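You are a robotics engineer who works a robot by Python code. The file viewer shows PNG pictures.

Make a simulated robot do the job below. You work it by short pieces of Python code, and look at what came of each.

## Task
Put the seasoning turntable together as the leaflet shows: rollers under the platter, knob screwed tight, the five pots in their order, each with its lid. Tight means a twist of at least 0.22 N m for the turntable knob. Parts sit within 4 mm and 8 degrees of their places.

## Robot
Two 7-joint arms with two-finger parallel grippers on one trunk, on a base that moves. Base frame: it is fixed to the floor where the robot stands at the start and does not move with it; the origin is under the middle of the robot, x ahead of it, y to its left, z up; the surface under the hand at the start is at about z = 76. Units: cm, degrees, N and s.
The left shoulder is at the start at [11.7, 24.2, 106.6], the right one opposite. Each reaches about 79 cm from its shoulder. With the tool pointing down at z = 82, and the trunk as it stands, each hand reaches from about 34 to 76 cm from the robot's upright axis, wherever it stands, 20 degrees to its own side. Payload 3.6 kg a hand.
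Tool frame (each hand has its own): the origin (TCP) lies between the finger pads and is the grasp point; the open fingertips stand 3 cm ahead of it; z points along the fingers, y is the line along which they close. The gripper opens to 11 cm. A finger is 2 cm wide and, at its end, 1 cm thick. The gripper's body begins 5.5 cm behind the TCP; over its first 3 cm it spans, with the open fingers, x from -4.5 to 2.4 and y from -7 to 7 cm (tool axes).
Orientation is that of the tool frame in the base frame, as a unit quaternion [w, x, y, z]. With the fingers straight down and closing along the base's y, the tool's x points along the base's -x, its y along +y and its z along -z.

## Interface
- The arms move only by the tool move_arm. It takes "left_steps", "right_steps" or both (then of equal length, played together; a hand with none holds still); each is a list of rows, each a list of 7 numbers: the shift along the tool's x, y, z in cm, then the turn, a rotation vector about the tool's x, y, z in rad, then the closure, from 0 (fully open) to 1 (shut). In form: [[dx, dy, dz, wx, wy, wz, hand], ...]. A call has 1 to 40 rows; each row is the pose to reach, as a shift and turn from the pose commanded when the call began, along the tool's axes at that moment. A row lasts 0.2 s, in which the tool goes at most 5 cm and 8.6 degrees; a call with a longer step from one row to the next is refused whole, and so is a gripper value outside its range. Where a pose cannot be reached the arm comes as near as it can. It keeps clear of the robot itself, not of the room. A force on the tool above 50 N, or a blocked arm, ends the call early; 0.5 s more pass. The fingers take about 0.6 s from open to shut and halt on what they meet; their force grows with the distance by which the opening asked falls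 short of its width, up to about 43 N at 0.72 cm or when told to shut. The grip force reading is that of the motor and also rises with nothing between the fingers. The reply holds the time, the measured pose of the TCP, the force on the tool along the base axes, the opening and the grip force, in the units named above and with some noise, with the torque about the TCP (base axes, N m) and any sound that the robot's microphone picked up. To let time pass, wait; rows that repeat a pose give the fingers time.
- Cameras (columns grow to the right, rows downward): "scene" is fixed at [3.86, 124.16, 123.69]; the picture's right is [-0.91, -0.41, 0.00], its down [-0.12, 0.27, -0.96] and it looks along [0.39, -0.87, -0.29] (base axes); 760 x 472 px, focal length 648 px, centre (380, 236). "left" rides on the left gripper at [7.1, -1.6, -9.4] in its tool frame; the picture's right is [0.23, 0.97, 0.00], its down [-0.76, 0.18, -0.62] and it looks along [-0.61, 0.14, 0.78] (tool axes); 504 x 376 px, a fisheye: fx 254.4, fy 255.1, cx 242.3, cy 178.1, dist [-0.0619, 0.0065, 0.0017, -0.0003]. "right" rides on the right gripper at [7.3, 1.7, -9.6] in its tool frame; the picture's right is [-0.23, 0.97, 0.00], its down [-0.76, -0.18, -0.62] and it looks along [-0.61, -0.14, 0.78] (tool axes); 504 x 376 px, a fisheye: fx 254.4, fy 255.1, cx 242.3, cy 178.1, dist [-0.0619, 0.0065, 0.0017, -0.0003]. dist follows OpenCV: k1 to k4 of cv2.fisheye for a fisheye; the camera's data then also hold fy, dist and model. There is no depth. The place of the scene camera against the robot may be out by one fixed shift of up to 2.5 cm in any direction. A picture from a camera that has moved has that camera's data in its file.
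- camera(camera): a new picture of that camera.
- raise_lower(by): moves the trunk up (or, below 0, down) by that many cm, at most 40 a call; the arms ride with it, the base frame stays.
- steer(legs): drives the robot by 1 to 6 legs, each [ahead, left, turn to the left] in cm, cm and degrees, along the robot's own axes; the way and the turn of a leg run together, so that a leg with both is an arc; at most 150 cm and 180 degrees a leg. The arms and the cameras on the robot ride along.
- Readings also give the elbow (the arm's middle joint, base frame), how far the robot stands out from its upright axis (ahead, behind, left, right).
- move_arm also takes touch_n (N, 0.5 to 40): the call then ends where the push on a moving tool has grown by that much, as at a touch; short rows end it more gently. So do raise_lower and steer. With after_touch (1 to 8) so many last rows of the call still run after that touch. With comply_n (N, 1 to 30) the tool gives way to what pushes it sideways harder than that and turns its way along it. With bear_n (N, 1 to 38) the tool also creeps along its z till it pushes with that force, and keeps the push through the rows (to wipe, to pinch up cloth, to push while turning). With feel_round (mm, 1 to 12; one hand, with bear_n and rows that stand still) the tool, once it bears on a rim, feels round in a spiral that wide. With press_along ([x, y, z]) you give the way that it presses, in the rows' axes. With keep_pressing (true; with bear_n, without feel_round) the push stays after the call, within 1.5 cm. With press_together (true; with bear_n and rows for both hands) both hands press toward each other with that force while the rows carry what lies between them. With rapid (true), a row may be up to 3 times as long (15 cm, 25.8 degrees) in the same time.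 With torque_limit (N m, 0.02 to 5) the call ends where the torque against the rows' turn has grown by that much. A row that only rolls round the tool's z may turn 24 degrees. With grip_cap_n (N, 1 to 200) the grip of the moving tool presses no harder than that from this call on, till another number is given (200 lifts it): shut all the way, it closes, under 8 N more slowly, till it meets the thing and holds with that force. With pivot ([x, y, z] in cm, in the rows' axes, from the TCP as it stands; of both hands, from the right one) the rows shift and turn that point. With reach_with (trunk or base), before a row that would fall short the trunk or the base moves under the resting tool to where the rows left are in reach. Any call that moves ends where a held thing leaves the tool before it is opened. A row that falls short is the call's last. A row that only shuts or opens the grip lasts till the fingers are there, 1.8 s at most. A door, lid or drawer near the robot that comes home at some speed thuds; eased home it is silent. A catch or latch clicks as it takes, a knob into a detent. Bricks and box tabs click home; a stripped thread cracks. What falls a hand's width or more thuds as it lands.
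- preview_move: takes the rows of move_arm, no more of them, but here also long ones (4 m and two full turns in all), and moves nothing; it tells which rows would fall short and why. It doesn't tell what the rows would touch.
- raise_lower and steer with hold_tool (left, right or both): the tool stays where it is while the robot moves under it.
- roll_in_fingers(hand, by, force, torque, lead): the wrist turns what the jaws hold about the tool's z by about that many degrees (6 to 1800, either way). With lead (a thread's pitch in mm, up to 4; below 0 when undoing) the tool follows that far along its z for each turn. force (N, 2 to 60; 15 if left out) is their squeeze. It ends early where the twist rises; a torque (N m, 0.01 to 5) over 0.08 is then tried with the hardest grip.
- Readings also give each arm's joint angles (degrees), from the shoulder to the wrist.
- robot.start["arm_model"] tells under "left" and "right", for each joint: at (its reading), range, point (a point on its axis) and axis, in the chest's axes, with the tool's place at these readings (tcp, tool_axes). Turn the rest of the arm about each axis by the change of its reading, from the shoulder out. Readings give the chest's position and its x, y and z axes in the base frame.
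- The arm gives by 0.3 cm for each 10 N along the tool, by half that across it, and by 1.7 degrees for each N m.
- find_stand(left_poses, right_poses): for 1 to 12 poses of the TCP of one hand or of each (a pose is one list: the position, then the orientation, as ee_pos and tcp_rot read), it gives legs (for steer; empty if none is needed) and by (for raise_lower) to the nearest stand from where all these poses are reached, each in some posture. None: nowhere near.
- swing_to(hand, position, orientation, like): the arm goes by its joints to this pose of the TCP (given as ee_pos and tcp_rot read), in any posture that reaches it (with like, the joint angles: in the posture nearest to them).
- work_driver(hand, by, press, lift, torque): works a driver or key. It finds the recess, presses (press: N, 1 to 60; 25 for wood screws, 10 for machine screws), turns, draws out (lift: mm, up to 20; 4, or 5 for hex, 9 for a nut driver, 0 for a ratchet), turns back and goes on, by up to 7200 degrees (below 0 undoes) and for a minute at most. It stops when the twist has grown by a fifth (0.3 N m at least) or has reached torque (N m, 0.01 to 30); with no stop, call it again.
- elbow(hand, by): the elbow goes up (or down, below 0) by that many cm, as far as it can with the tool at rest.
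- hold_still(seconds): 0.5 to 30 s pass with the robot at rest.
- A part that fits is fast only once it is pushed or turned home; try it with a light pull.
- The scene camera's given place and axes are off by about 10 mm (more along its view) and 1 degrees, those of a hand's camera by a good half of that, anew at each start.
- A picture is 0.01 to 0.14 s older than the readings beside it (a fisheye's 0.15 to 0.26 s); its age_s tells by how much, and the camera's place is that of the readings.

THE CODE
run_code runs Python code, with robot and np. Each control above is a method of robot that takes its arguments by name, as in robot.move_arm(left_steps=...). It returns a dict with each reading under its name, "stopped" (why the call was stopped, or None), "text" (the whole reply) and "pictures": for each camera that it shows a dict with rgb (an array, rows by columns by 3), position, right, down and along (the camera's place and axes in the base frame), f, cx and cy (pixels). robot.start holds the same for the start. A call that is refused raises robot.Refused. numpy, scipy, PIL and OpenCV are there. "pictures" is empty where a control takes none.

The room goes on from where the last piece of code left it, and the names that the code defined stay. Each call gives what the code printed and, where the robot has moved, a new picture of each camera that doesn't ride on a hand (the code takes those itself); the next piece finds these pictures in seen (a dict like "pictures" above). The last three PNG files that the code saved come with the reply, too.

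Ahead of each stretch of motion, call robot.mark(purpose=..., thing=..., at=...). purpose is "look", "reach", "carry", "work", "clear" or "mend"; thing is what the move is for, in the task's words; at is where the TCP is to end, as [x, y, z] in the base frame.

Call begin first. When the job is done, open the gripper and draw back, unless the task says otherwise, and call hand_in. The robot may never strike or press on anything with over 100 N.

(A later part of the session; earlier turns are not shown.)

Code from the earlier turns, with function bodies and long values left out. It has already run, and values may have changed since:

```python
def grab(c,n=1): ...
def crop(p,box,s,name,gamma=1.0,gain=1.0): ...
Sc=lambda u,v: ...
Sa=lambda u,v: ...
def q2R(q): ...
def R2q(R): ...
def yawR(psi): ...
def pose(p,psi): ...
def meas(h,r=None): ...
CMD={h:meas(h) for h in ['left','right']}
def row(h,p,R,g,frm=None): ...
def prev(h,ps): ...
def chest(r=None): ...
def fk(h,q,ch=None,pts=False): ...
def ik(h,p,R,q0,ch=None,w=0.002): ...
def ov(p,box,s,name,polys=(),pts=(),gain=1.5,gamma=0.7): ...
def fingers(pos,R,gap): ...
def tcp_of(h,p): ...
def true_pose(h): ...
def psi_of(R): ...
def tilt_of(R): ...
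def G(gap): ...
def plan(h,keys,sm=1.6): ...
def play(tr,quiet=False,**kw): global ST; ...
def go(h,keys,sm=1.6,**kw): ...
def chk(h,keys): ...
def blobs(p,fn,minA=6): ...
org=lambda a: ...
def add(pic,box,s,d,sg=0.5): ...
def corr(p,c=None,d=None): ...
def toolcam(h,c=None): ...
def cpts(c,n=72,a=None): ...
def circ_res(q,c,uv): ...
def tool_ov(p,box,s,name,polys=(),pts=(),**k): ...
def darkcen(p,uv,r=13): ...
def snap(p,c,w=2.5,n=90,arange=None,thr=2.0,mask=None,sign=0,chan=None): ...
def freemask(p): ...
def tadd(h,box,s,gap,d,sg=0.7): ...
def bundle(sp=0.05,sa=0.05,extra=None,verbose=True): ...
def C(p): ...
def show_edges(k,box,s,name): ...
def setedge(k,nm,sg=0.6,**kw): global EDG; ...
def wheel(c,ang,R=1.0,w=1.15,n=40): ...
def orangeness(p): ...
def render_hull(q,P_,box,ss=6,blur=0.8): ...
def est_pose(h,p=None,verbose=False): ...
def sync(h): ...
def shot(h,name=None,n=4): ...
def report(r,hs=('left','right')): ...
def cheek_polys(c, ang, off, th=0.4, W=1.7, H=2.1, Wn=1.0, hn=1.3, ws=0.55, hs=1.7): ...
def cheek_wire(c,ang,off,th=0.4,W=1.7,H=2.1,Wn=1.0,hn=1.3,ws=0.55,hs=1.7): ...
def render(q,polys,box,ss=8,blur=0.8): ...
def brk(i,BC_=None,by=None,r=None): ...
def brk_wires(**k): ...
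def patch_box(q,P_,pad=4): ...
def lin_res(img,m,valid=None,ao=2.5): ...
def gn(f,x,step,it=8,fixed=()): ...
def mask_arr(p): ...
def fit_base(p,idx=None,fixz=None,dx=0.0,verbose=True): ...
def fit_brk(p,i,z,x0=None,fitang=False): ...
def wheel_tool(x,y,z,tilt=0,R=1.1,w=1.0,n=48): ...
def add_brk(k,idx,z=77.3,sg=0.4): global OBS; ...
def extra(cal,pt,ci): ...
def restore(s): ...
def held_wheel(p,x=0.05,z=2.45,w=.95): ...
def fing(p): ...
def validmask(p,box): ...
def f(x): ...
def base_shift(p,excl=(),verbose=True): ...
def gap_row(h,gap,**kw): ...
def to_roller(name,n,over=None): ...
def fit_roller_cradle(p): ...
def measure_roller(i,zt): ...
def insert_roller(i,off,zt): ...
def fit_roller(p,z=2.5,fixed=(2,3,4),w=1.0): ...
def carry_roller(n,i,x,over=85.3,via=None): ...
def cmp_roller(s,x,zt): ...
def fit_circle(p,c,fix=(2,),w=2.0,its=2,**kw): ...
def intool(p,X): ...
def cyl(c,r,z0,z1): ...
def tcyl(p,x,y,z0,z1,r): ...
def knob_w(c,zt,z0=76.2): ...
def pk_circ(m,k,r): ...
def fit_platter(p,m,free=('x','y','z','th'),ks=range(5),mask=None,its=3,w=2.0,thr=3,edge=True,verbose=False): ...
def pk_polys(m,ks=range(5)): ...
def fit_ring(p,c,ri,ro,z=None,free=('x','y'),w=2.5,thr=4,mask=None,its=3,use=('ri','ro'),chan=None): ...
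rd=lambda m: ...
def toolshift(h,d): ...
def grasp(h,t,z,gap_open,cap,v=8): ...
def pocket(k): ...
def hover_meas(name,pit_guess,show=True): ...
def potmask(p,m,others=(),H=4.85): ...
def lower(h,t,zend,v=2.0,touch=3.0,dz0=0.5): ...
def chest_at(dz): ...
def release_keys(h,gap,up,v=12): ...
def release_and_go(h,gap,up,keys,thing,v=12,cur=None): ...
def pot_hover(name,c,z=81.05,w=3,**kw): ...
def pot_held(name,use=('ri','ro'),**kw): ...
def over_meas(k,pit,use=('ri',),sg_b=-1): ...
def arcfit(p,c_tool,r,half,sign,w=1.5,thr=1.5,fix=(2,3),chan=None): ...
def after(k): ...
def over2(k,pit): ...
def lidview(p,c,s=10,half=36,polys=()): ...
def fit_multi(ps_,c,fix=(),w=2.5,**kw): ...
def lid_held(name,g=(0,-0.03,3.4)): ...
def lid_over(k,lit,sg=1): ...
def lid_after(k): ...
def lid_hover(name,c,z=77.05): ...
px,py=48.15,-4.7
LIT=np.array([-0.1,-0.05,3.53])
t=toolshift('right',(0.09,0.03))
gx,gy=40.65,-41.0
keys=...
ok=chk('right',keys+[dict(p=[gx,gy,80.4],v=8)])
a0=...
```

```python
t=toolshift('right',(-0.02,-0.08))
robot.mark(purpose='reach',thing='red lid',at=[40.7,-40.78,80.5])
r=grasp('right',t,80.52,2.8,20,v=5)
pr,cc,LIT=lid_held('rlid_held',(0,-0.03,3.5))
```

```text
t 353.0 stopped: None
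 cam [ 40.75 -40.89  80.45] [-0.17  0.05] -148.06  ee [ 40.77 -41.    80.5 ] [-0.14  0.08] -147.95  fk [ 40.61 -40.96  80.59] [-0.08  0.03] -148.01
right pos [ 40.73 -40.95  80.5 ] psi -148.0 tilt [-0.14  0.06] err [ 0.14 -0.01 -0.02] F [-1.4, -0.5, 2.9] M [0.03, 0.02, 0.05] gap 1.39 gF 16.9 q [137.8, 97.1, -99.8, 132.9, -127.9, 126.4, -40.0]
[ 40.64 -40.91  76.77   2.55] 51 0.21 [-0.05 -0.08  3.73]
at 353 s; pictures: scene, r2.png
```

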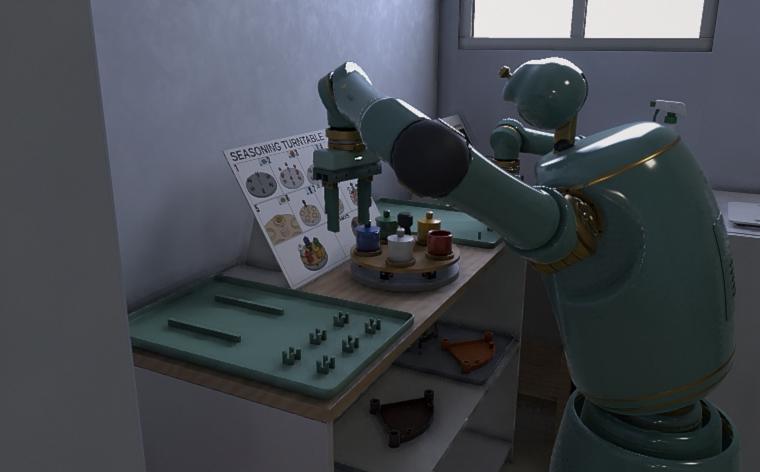

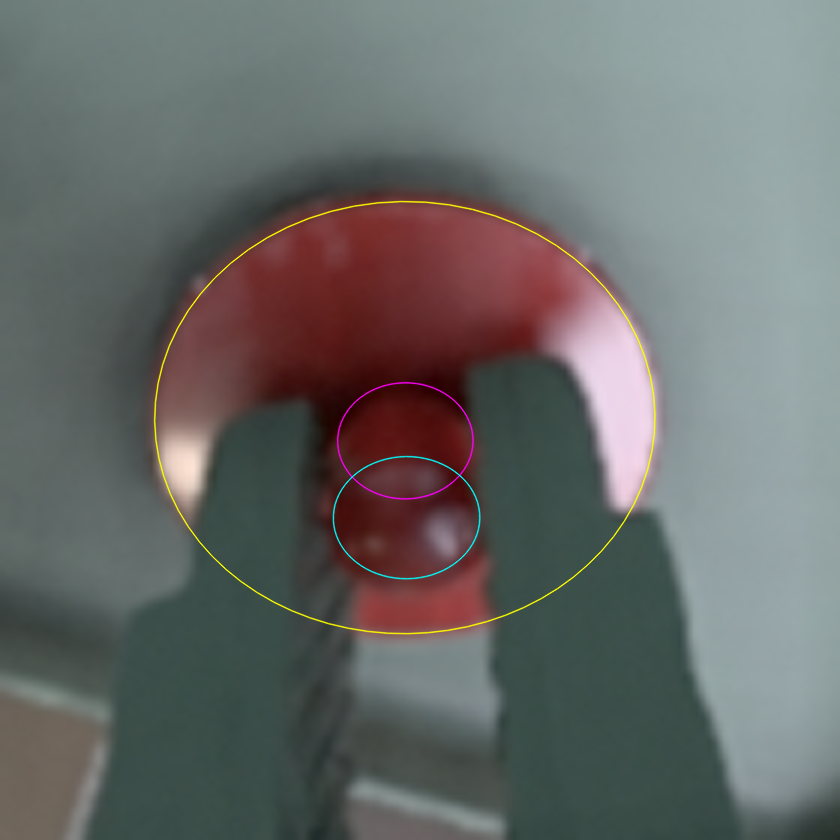

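```python
px,py=42.92,2.72; a0=CMD['right'][0].copy()
keys=[dict(p=a0+[0,0.1,3.6],v=10),dict(p=[41.6,-22,91.0],v=22),dict(p=[42.3,-9,92.9],v=24),dict(p=[px-0.05,py-1.0,92.7],v=20),dict(p=[px,py,91.9],v=10),dict(p=[px,py,91.0],v=6)]
print(chk('right',keys))
robot.mark(purpose='carry',thing='red lid',at=[px,py,89.2])
r=go('right',keys)
LIT=np.array([0.06,-0.05,3.53])
pr,ps=lid_over('red',LIT)
```

```text
(15, 'every row is in reach')
t 356.4 stopped: None
 cam [43.06  2.79 90.95] [0.2  0.04] -148.00  ee [43.06  2.78 90.85] [0.08 0.14] -148.06  fk [43.05  2.73 90.96] [0.26 0.13] -148.02
right pos [43.06  2.77 90.92] psi -148.0 tilt [0.17 0.1 ] err [ 0.14  0.05 -0.08] F [1.0, 1.0, -0.3] M [-0.03, 0.04, -0.04] gap 1.39 gF 16.3 q [139.6, 8.8, -83.9, 107.1, -100.8, 112.0, 31.5]
lid [ 0.1  -0.05  3.53] 36 0.33
pot expected [-0.08 -0.    5.49]
inner (array([-0.  ,  0.15,  5.5 ]), np.float64(2.16), 33, 0.27)
outer (array([0.37, 0.11, 5.5 ]), np.float64(2.49), 4, 0.16)
at 356 s; pictures: scene, r1.png, r2.png, s1.png
```

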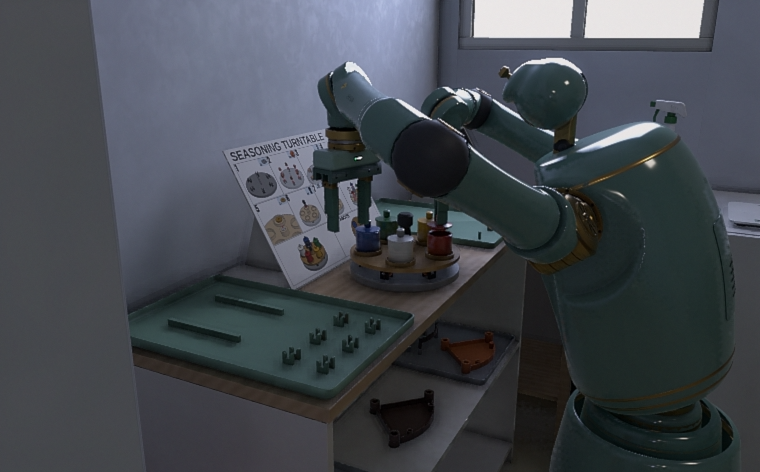

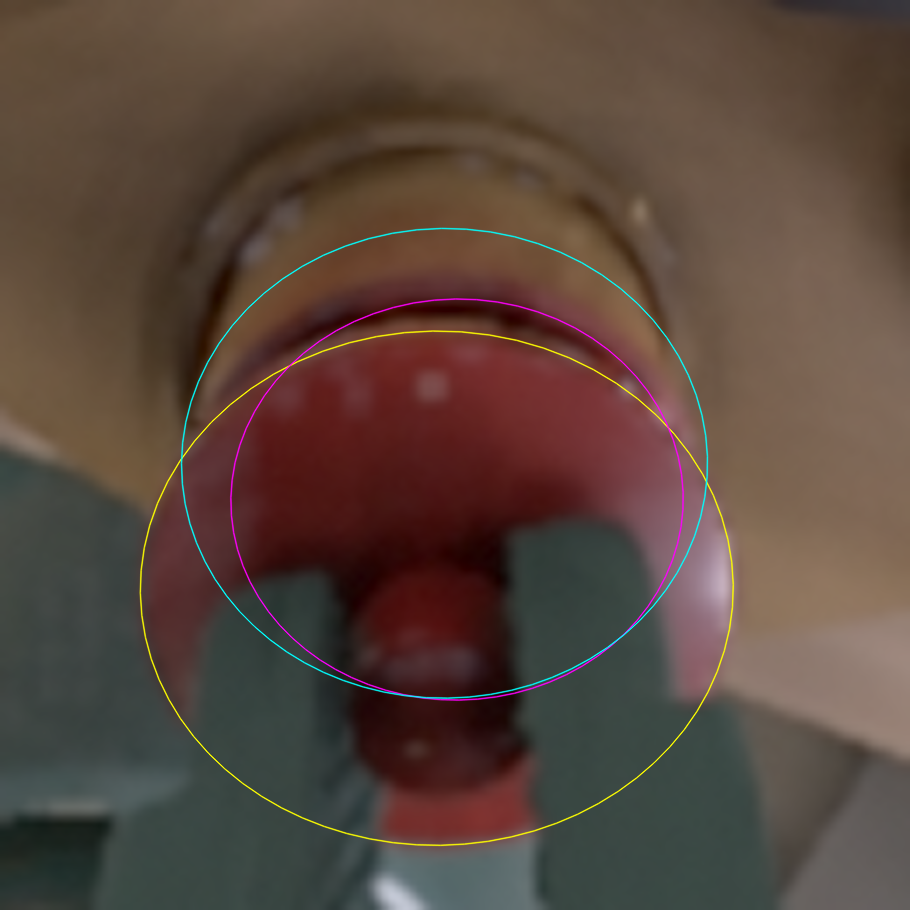

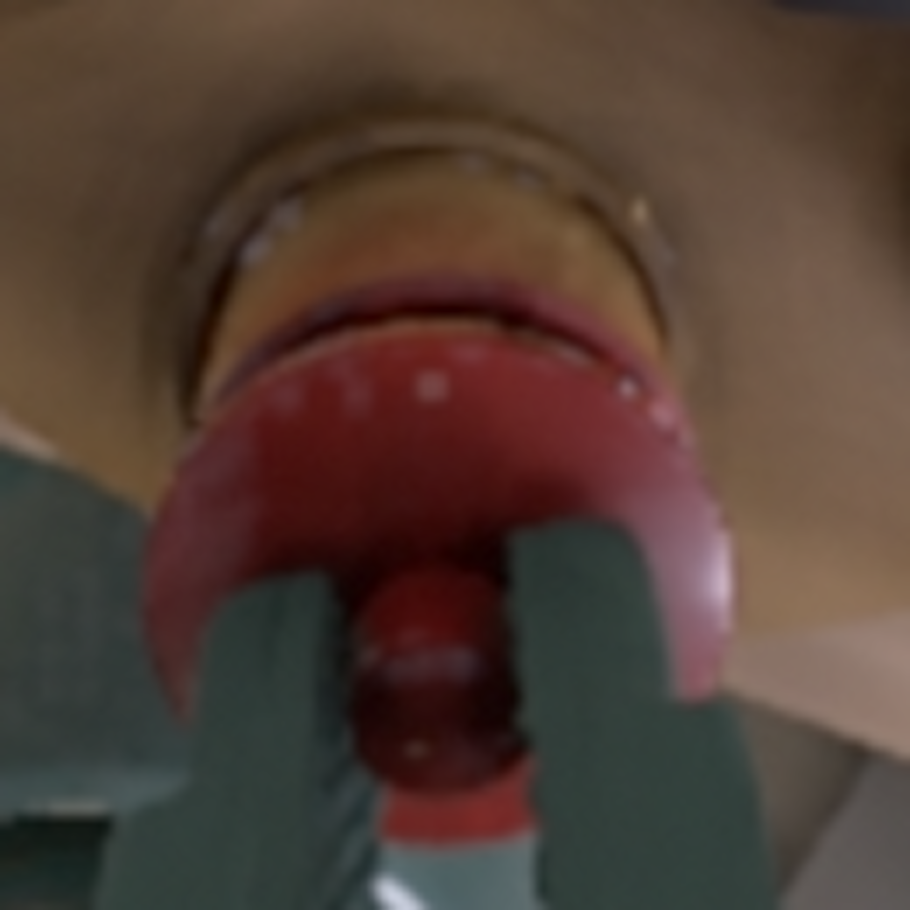

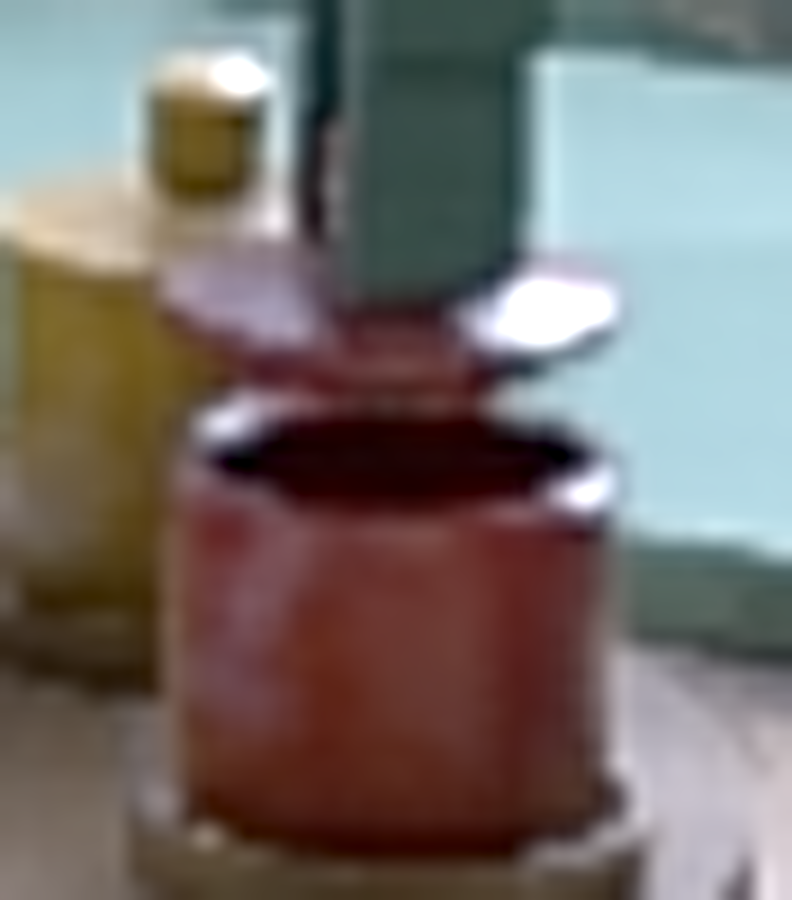

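```python
o=arcfit(pr,[-0.02,-0.03,5.5],2.49,55,0,w=2.0,chan=(-0.3,1.0,-0.7)); print(o[:4])
ov(C(pr),(185,55,315,185),6,'r1.png',[cpts(o[4])],gain=1.4)
dy=float(np.clip(o[0][1]+0.05,-0.06,0.06))
t=toolshift('right',(-0.11,dy))
r=lower('right',t,88.6,v=1.4,dz0=0.4,touch=7)
pr,ps=lid_after('red')
```

```text
(array([-0.04,  0.  ,  5.5 ]), np.float64(2.49), 39, 0.16)
t 358.8 stopped: stopped in row 9 (right hand): the force on the tool changed by as much as was asked; the commanded pose now lies on the row's line, as far along as the tool got
 cam [42.85  2.51 89.18] [ 0.14 -0.04] -147.96  ee [42.94  2.53 88.98] [0.08 0.14] -148.06  fk [42.84  2.57 89.3 ] [0.25 0.18] -147.99
right pos [42.88  2.53 89.13] psi -148.0 tilt [0.14 0.08] err [ 0.03 -0.09  0.53] F [0.0, 0.0, -0.6] M [0.01, 0.03, -0.03] gap 1.39 gF 16.6 q [137.7, 9.1, -84.7, 109.3, -102.0, 110.3, 33.7]
{'stopped in row 9 (right hand)': "the force on the tool changed by as much as was asked; the commanded pose now lies on the row's line, as far along as the tool got"}
lid [42.93  2.61 85.54  2.55] 49 0.25 [ 0.08 -0.04  3.59]
at 359 s; pictures: scene, r1.png, s1.png, r2.png
```

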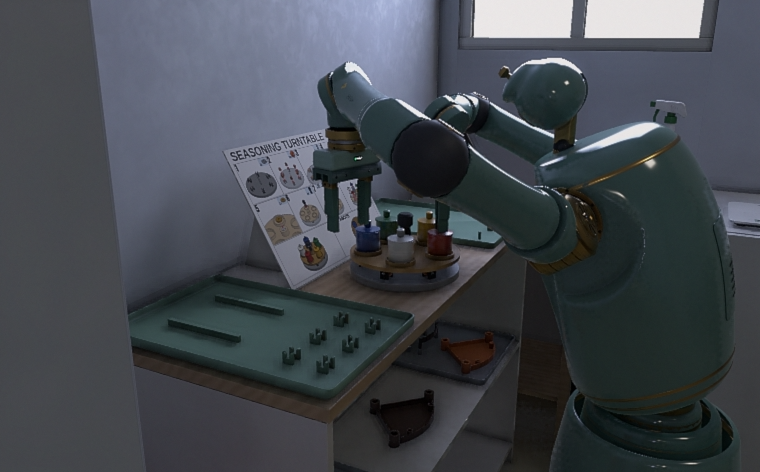

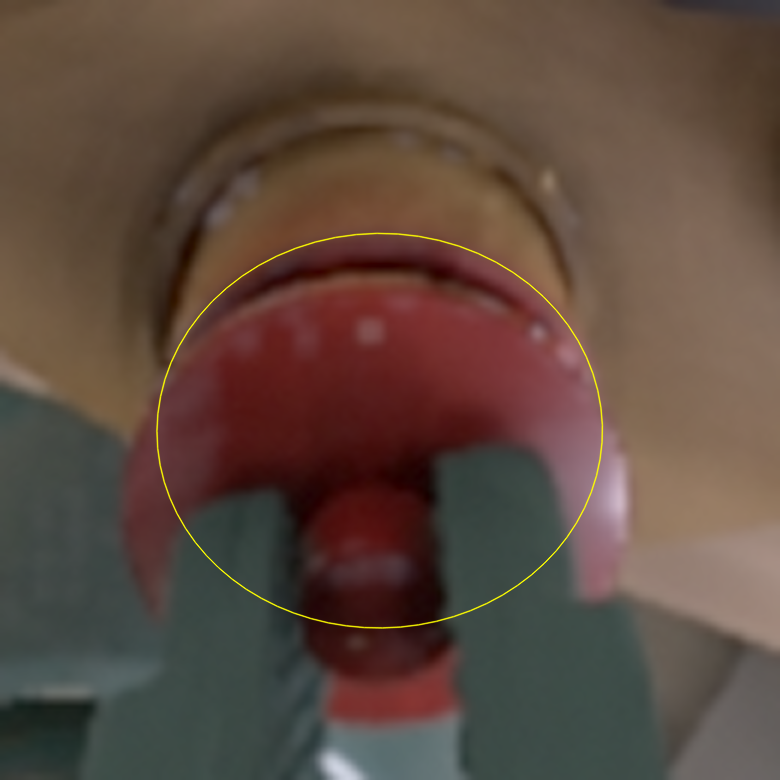

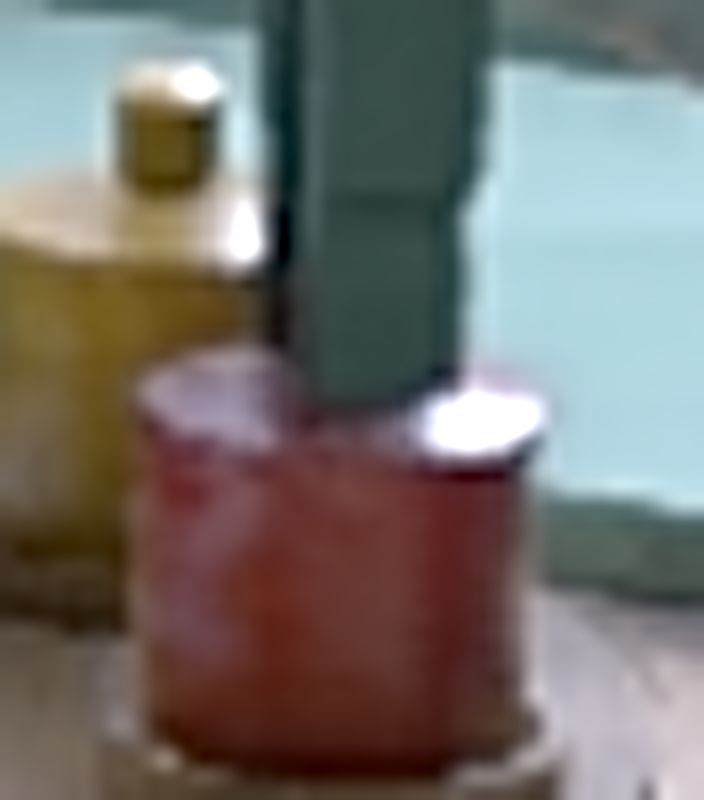

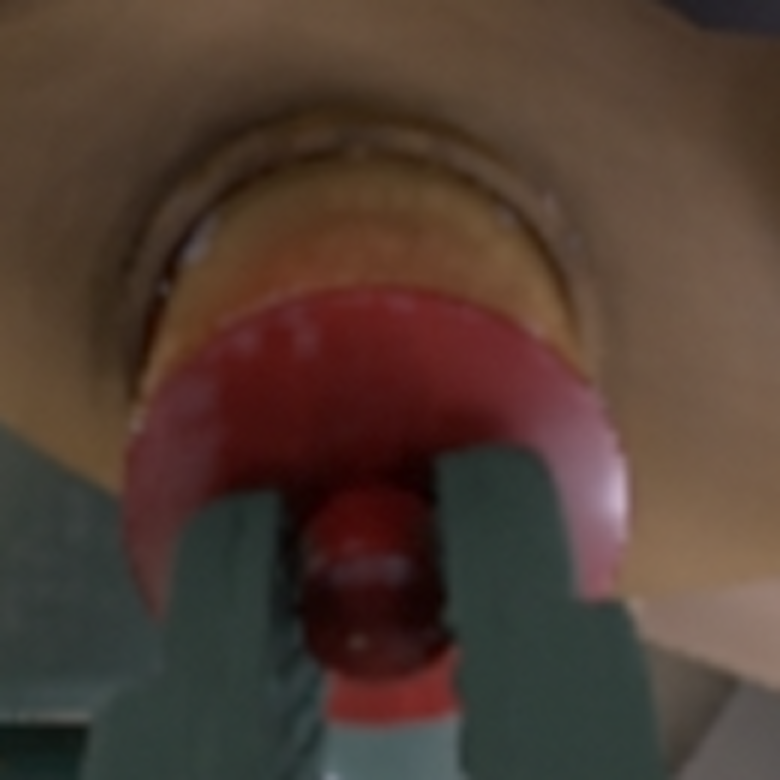

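```python
a0=CMD['right'][0].copy()
keys=[dict(p=a0+[0,0,3.0],v=10),dict(p=a0+[-0.3,-1.2,7.0],v=14,gap=5),dict(p=[42,-6,104],v=18,gap=11,psi=-140)]
ok=chk('right',keys); print(ok)
a0=release_and_go('right',3.0,3,None,'red lid')
robot.mark(purpose='clear',thing='seasoning turntable',at=[42,-6,104])
r=go('right',keys)
pr=shot('right','final',n=6); crop(pr,(0,0,504,376),2.5,'r1.png',gain=1.3,gamma=0.8)
ps=grab('scene',10); ps['h']='scene'; crop(ps,(335,195,475,300),8,'s1.png',gain=1.7,gamma=0.75)
pl=shot('left','final_l',n=6); crop(pl,(0,20,220,280),4,'l1.png',gain=1.4,gamma=0.8)
```

```text
(8, 'every row is in reach')
t 361.7 stopped: None
 cam [ 42.18  -6.13 104.28] [ 0.12 -0.05] -140.04  ee [ 42.35  -5.99 104.33] [ 0.19 -0.18] -140.01  fk [ 42.2   -6.03 104.34] [ 0.22 -0.08] -140.01
right pos [ 42.25  -6.05 104.31] psi -140.0 tilt [ 0.17 -0.1 ] err [ 0.25 -0.05  0.31] F [0.6, 0.2, 0.0] M [-0.02, 0.0, -0.02] gap 11.02 gF 0.0 q [157.0, 22.6, -81.4, 102.1, -92.8, 129.7, 1.1]
at 362 s; pictures: scene, r1.png, s1.png, l1.png
```

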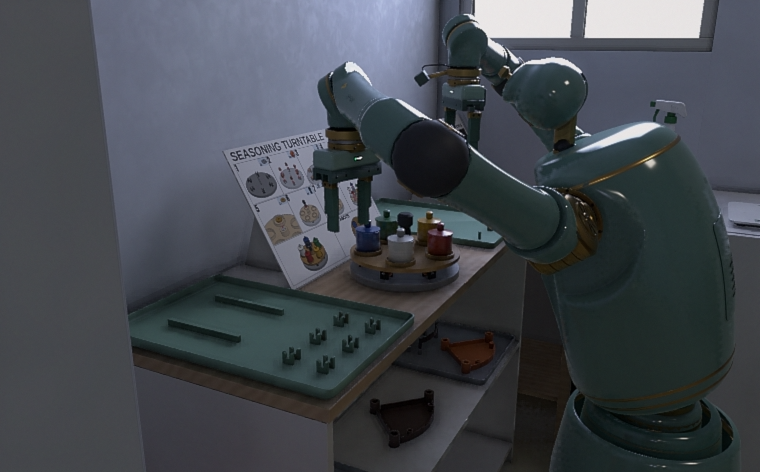

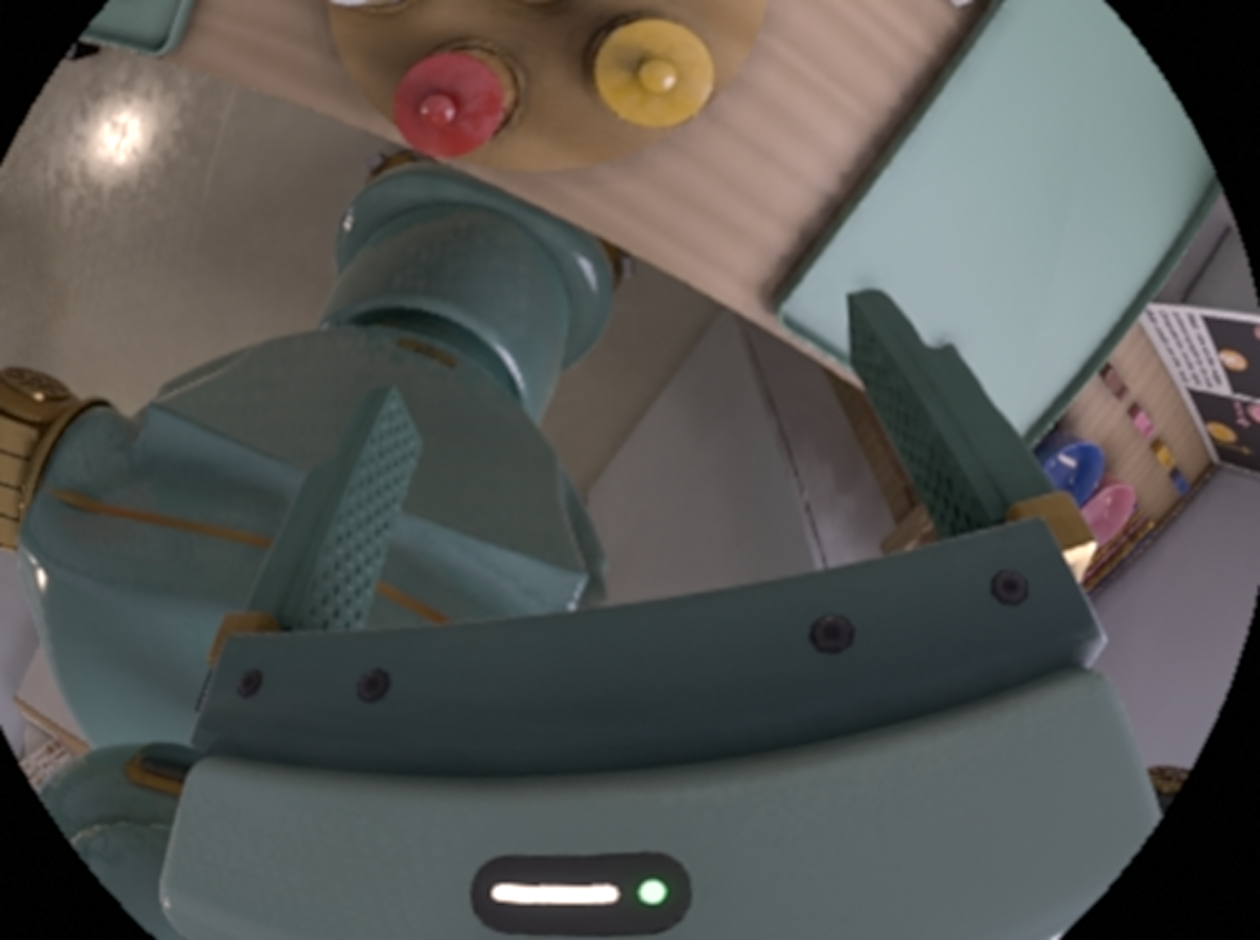

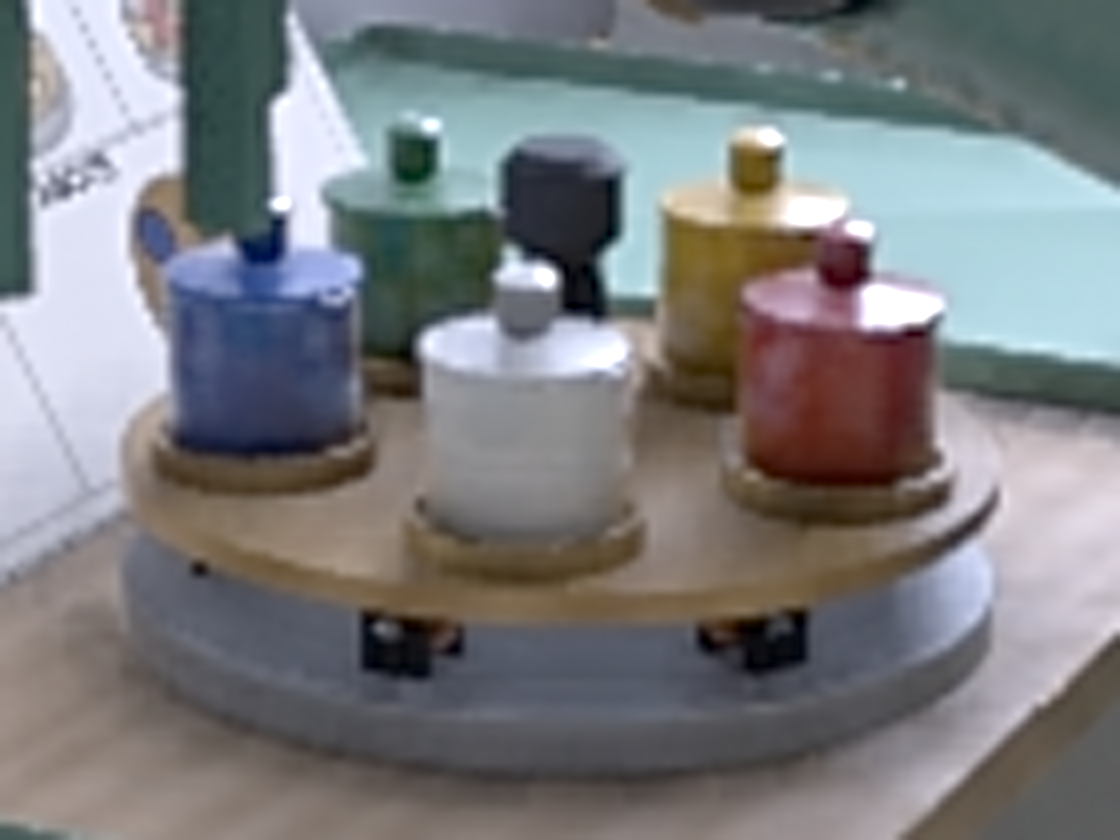

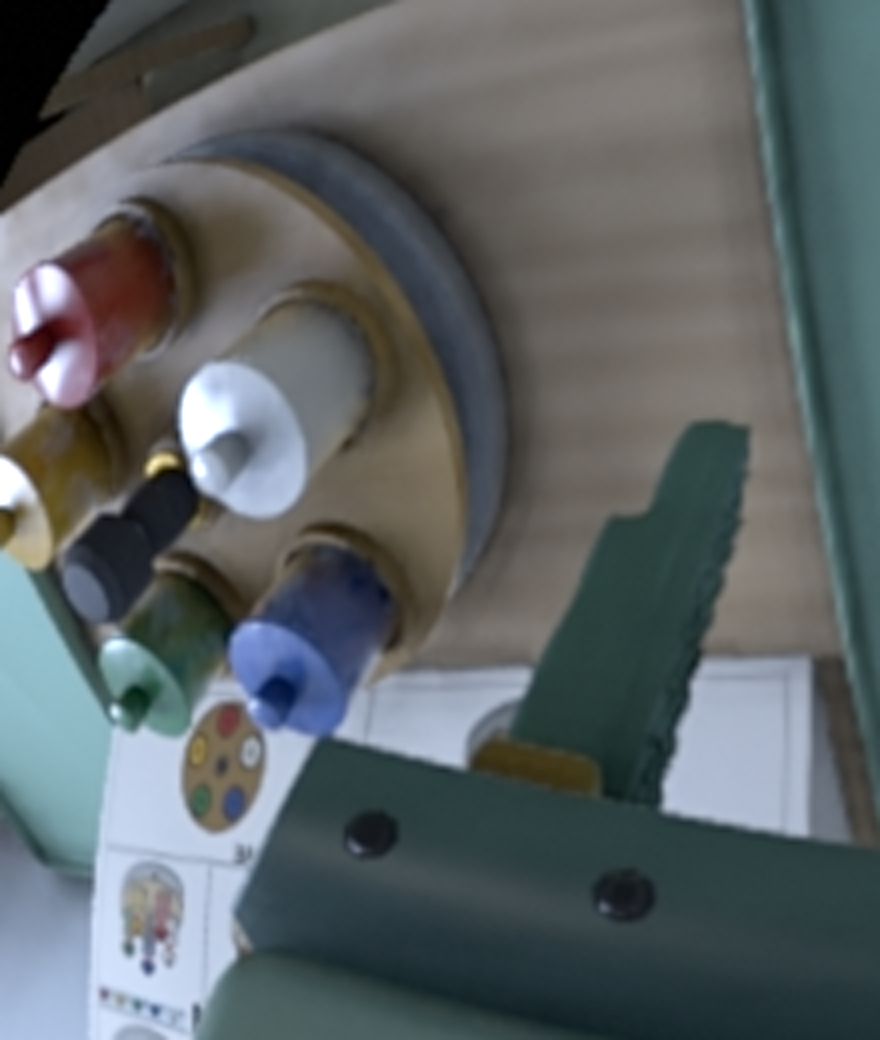

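Request:
hand_in()

```text
Handed in.
```

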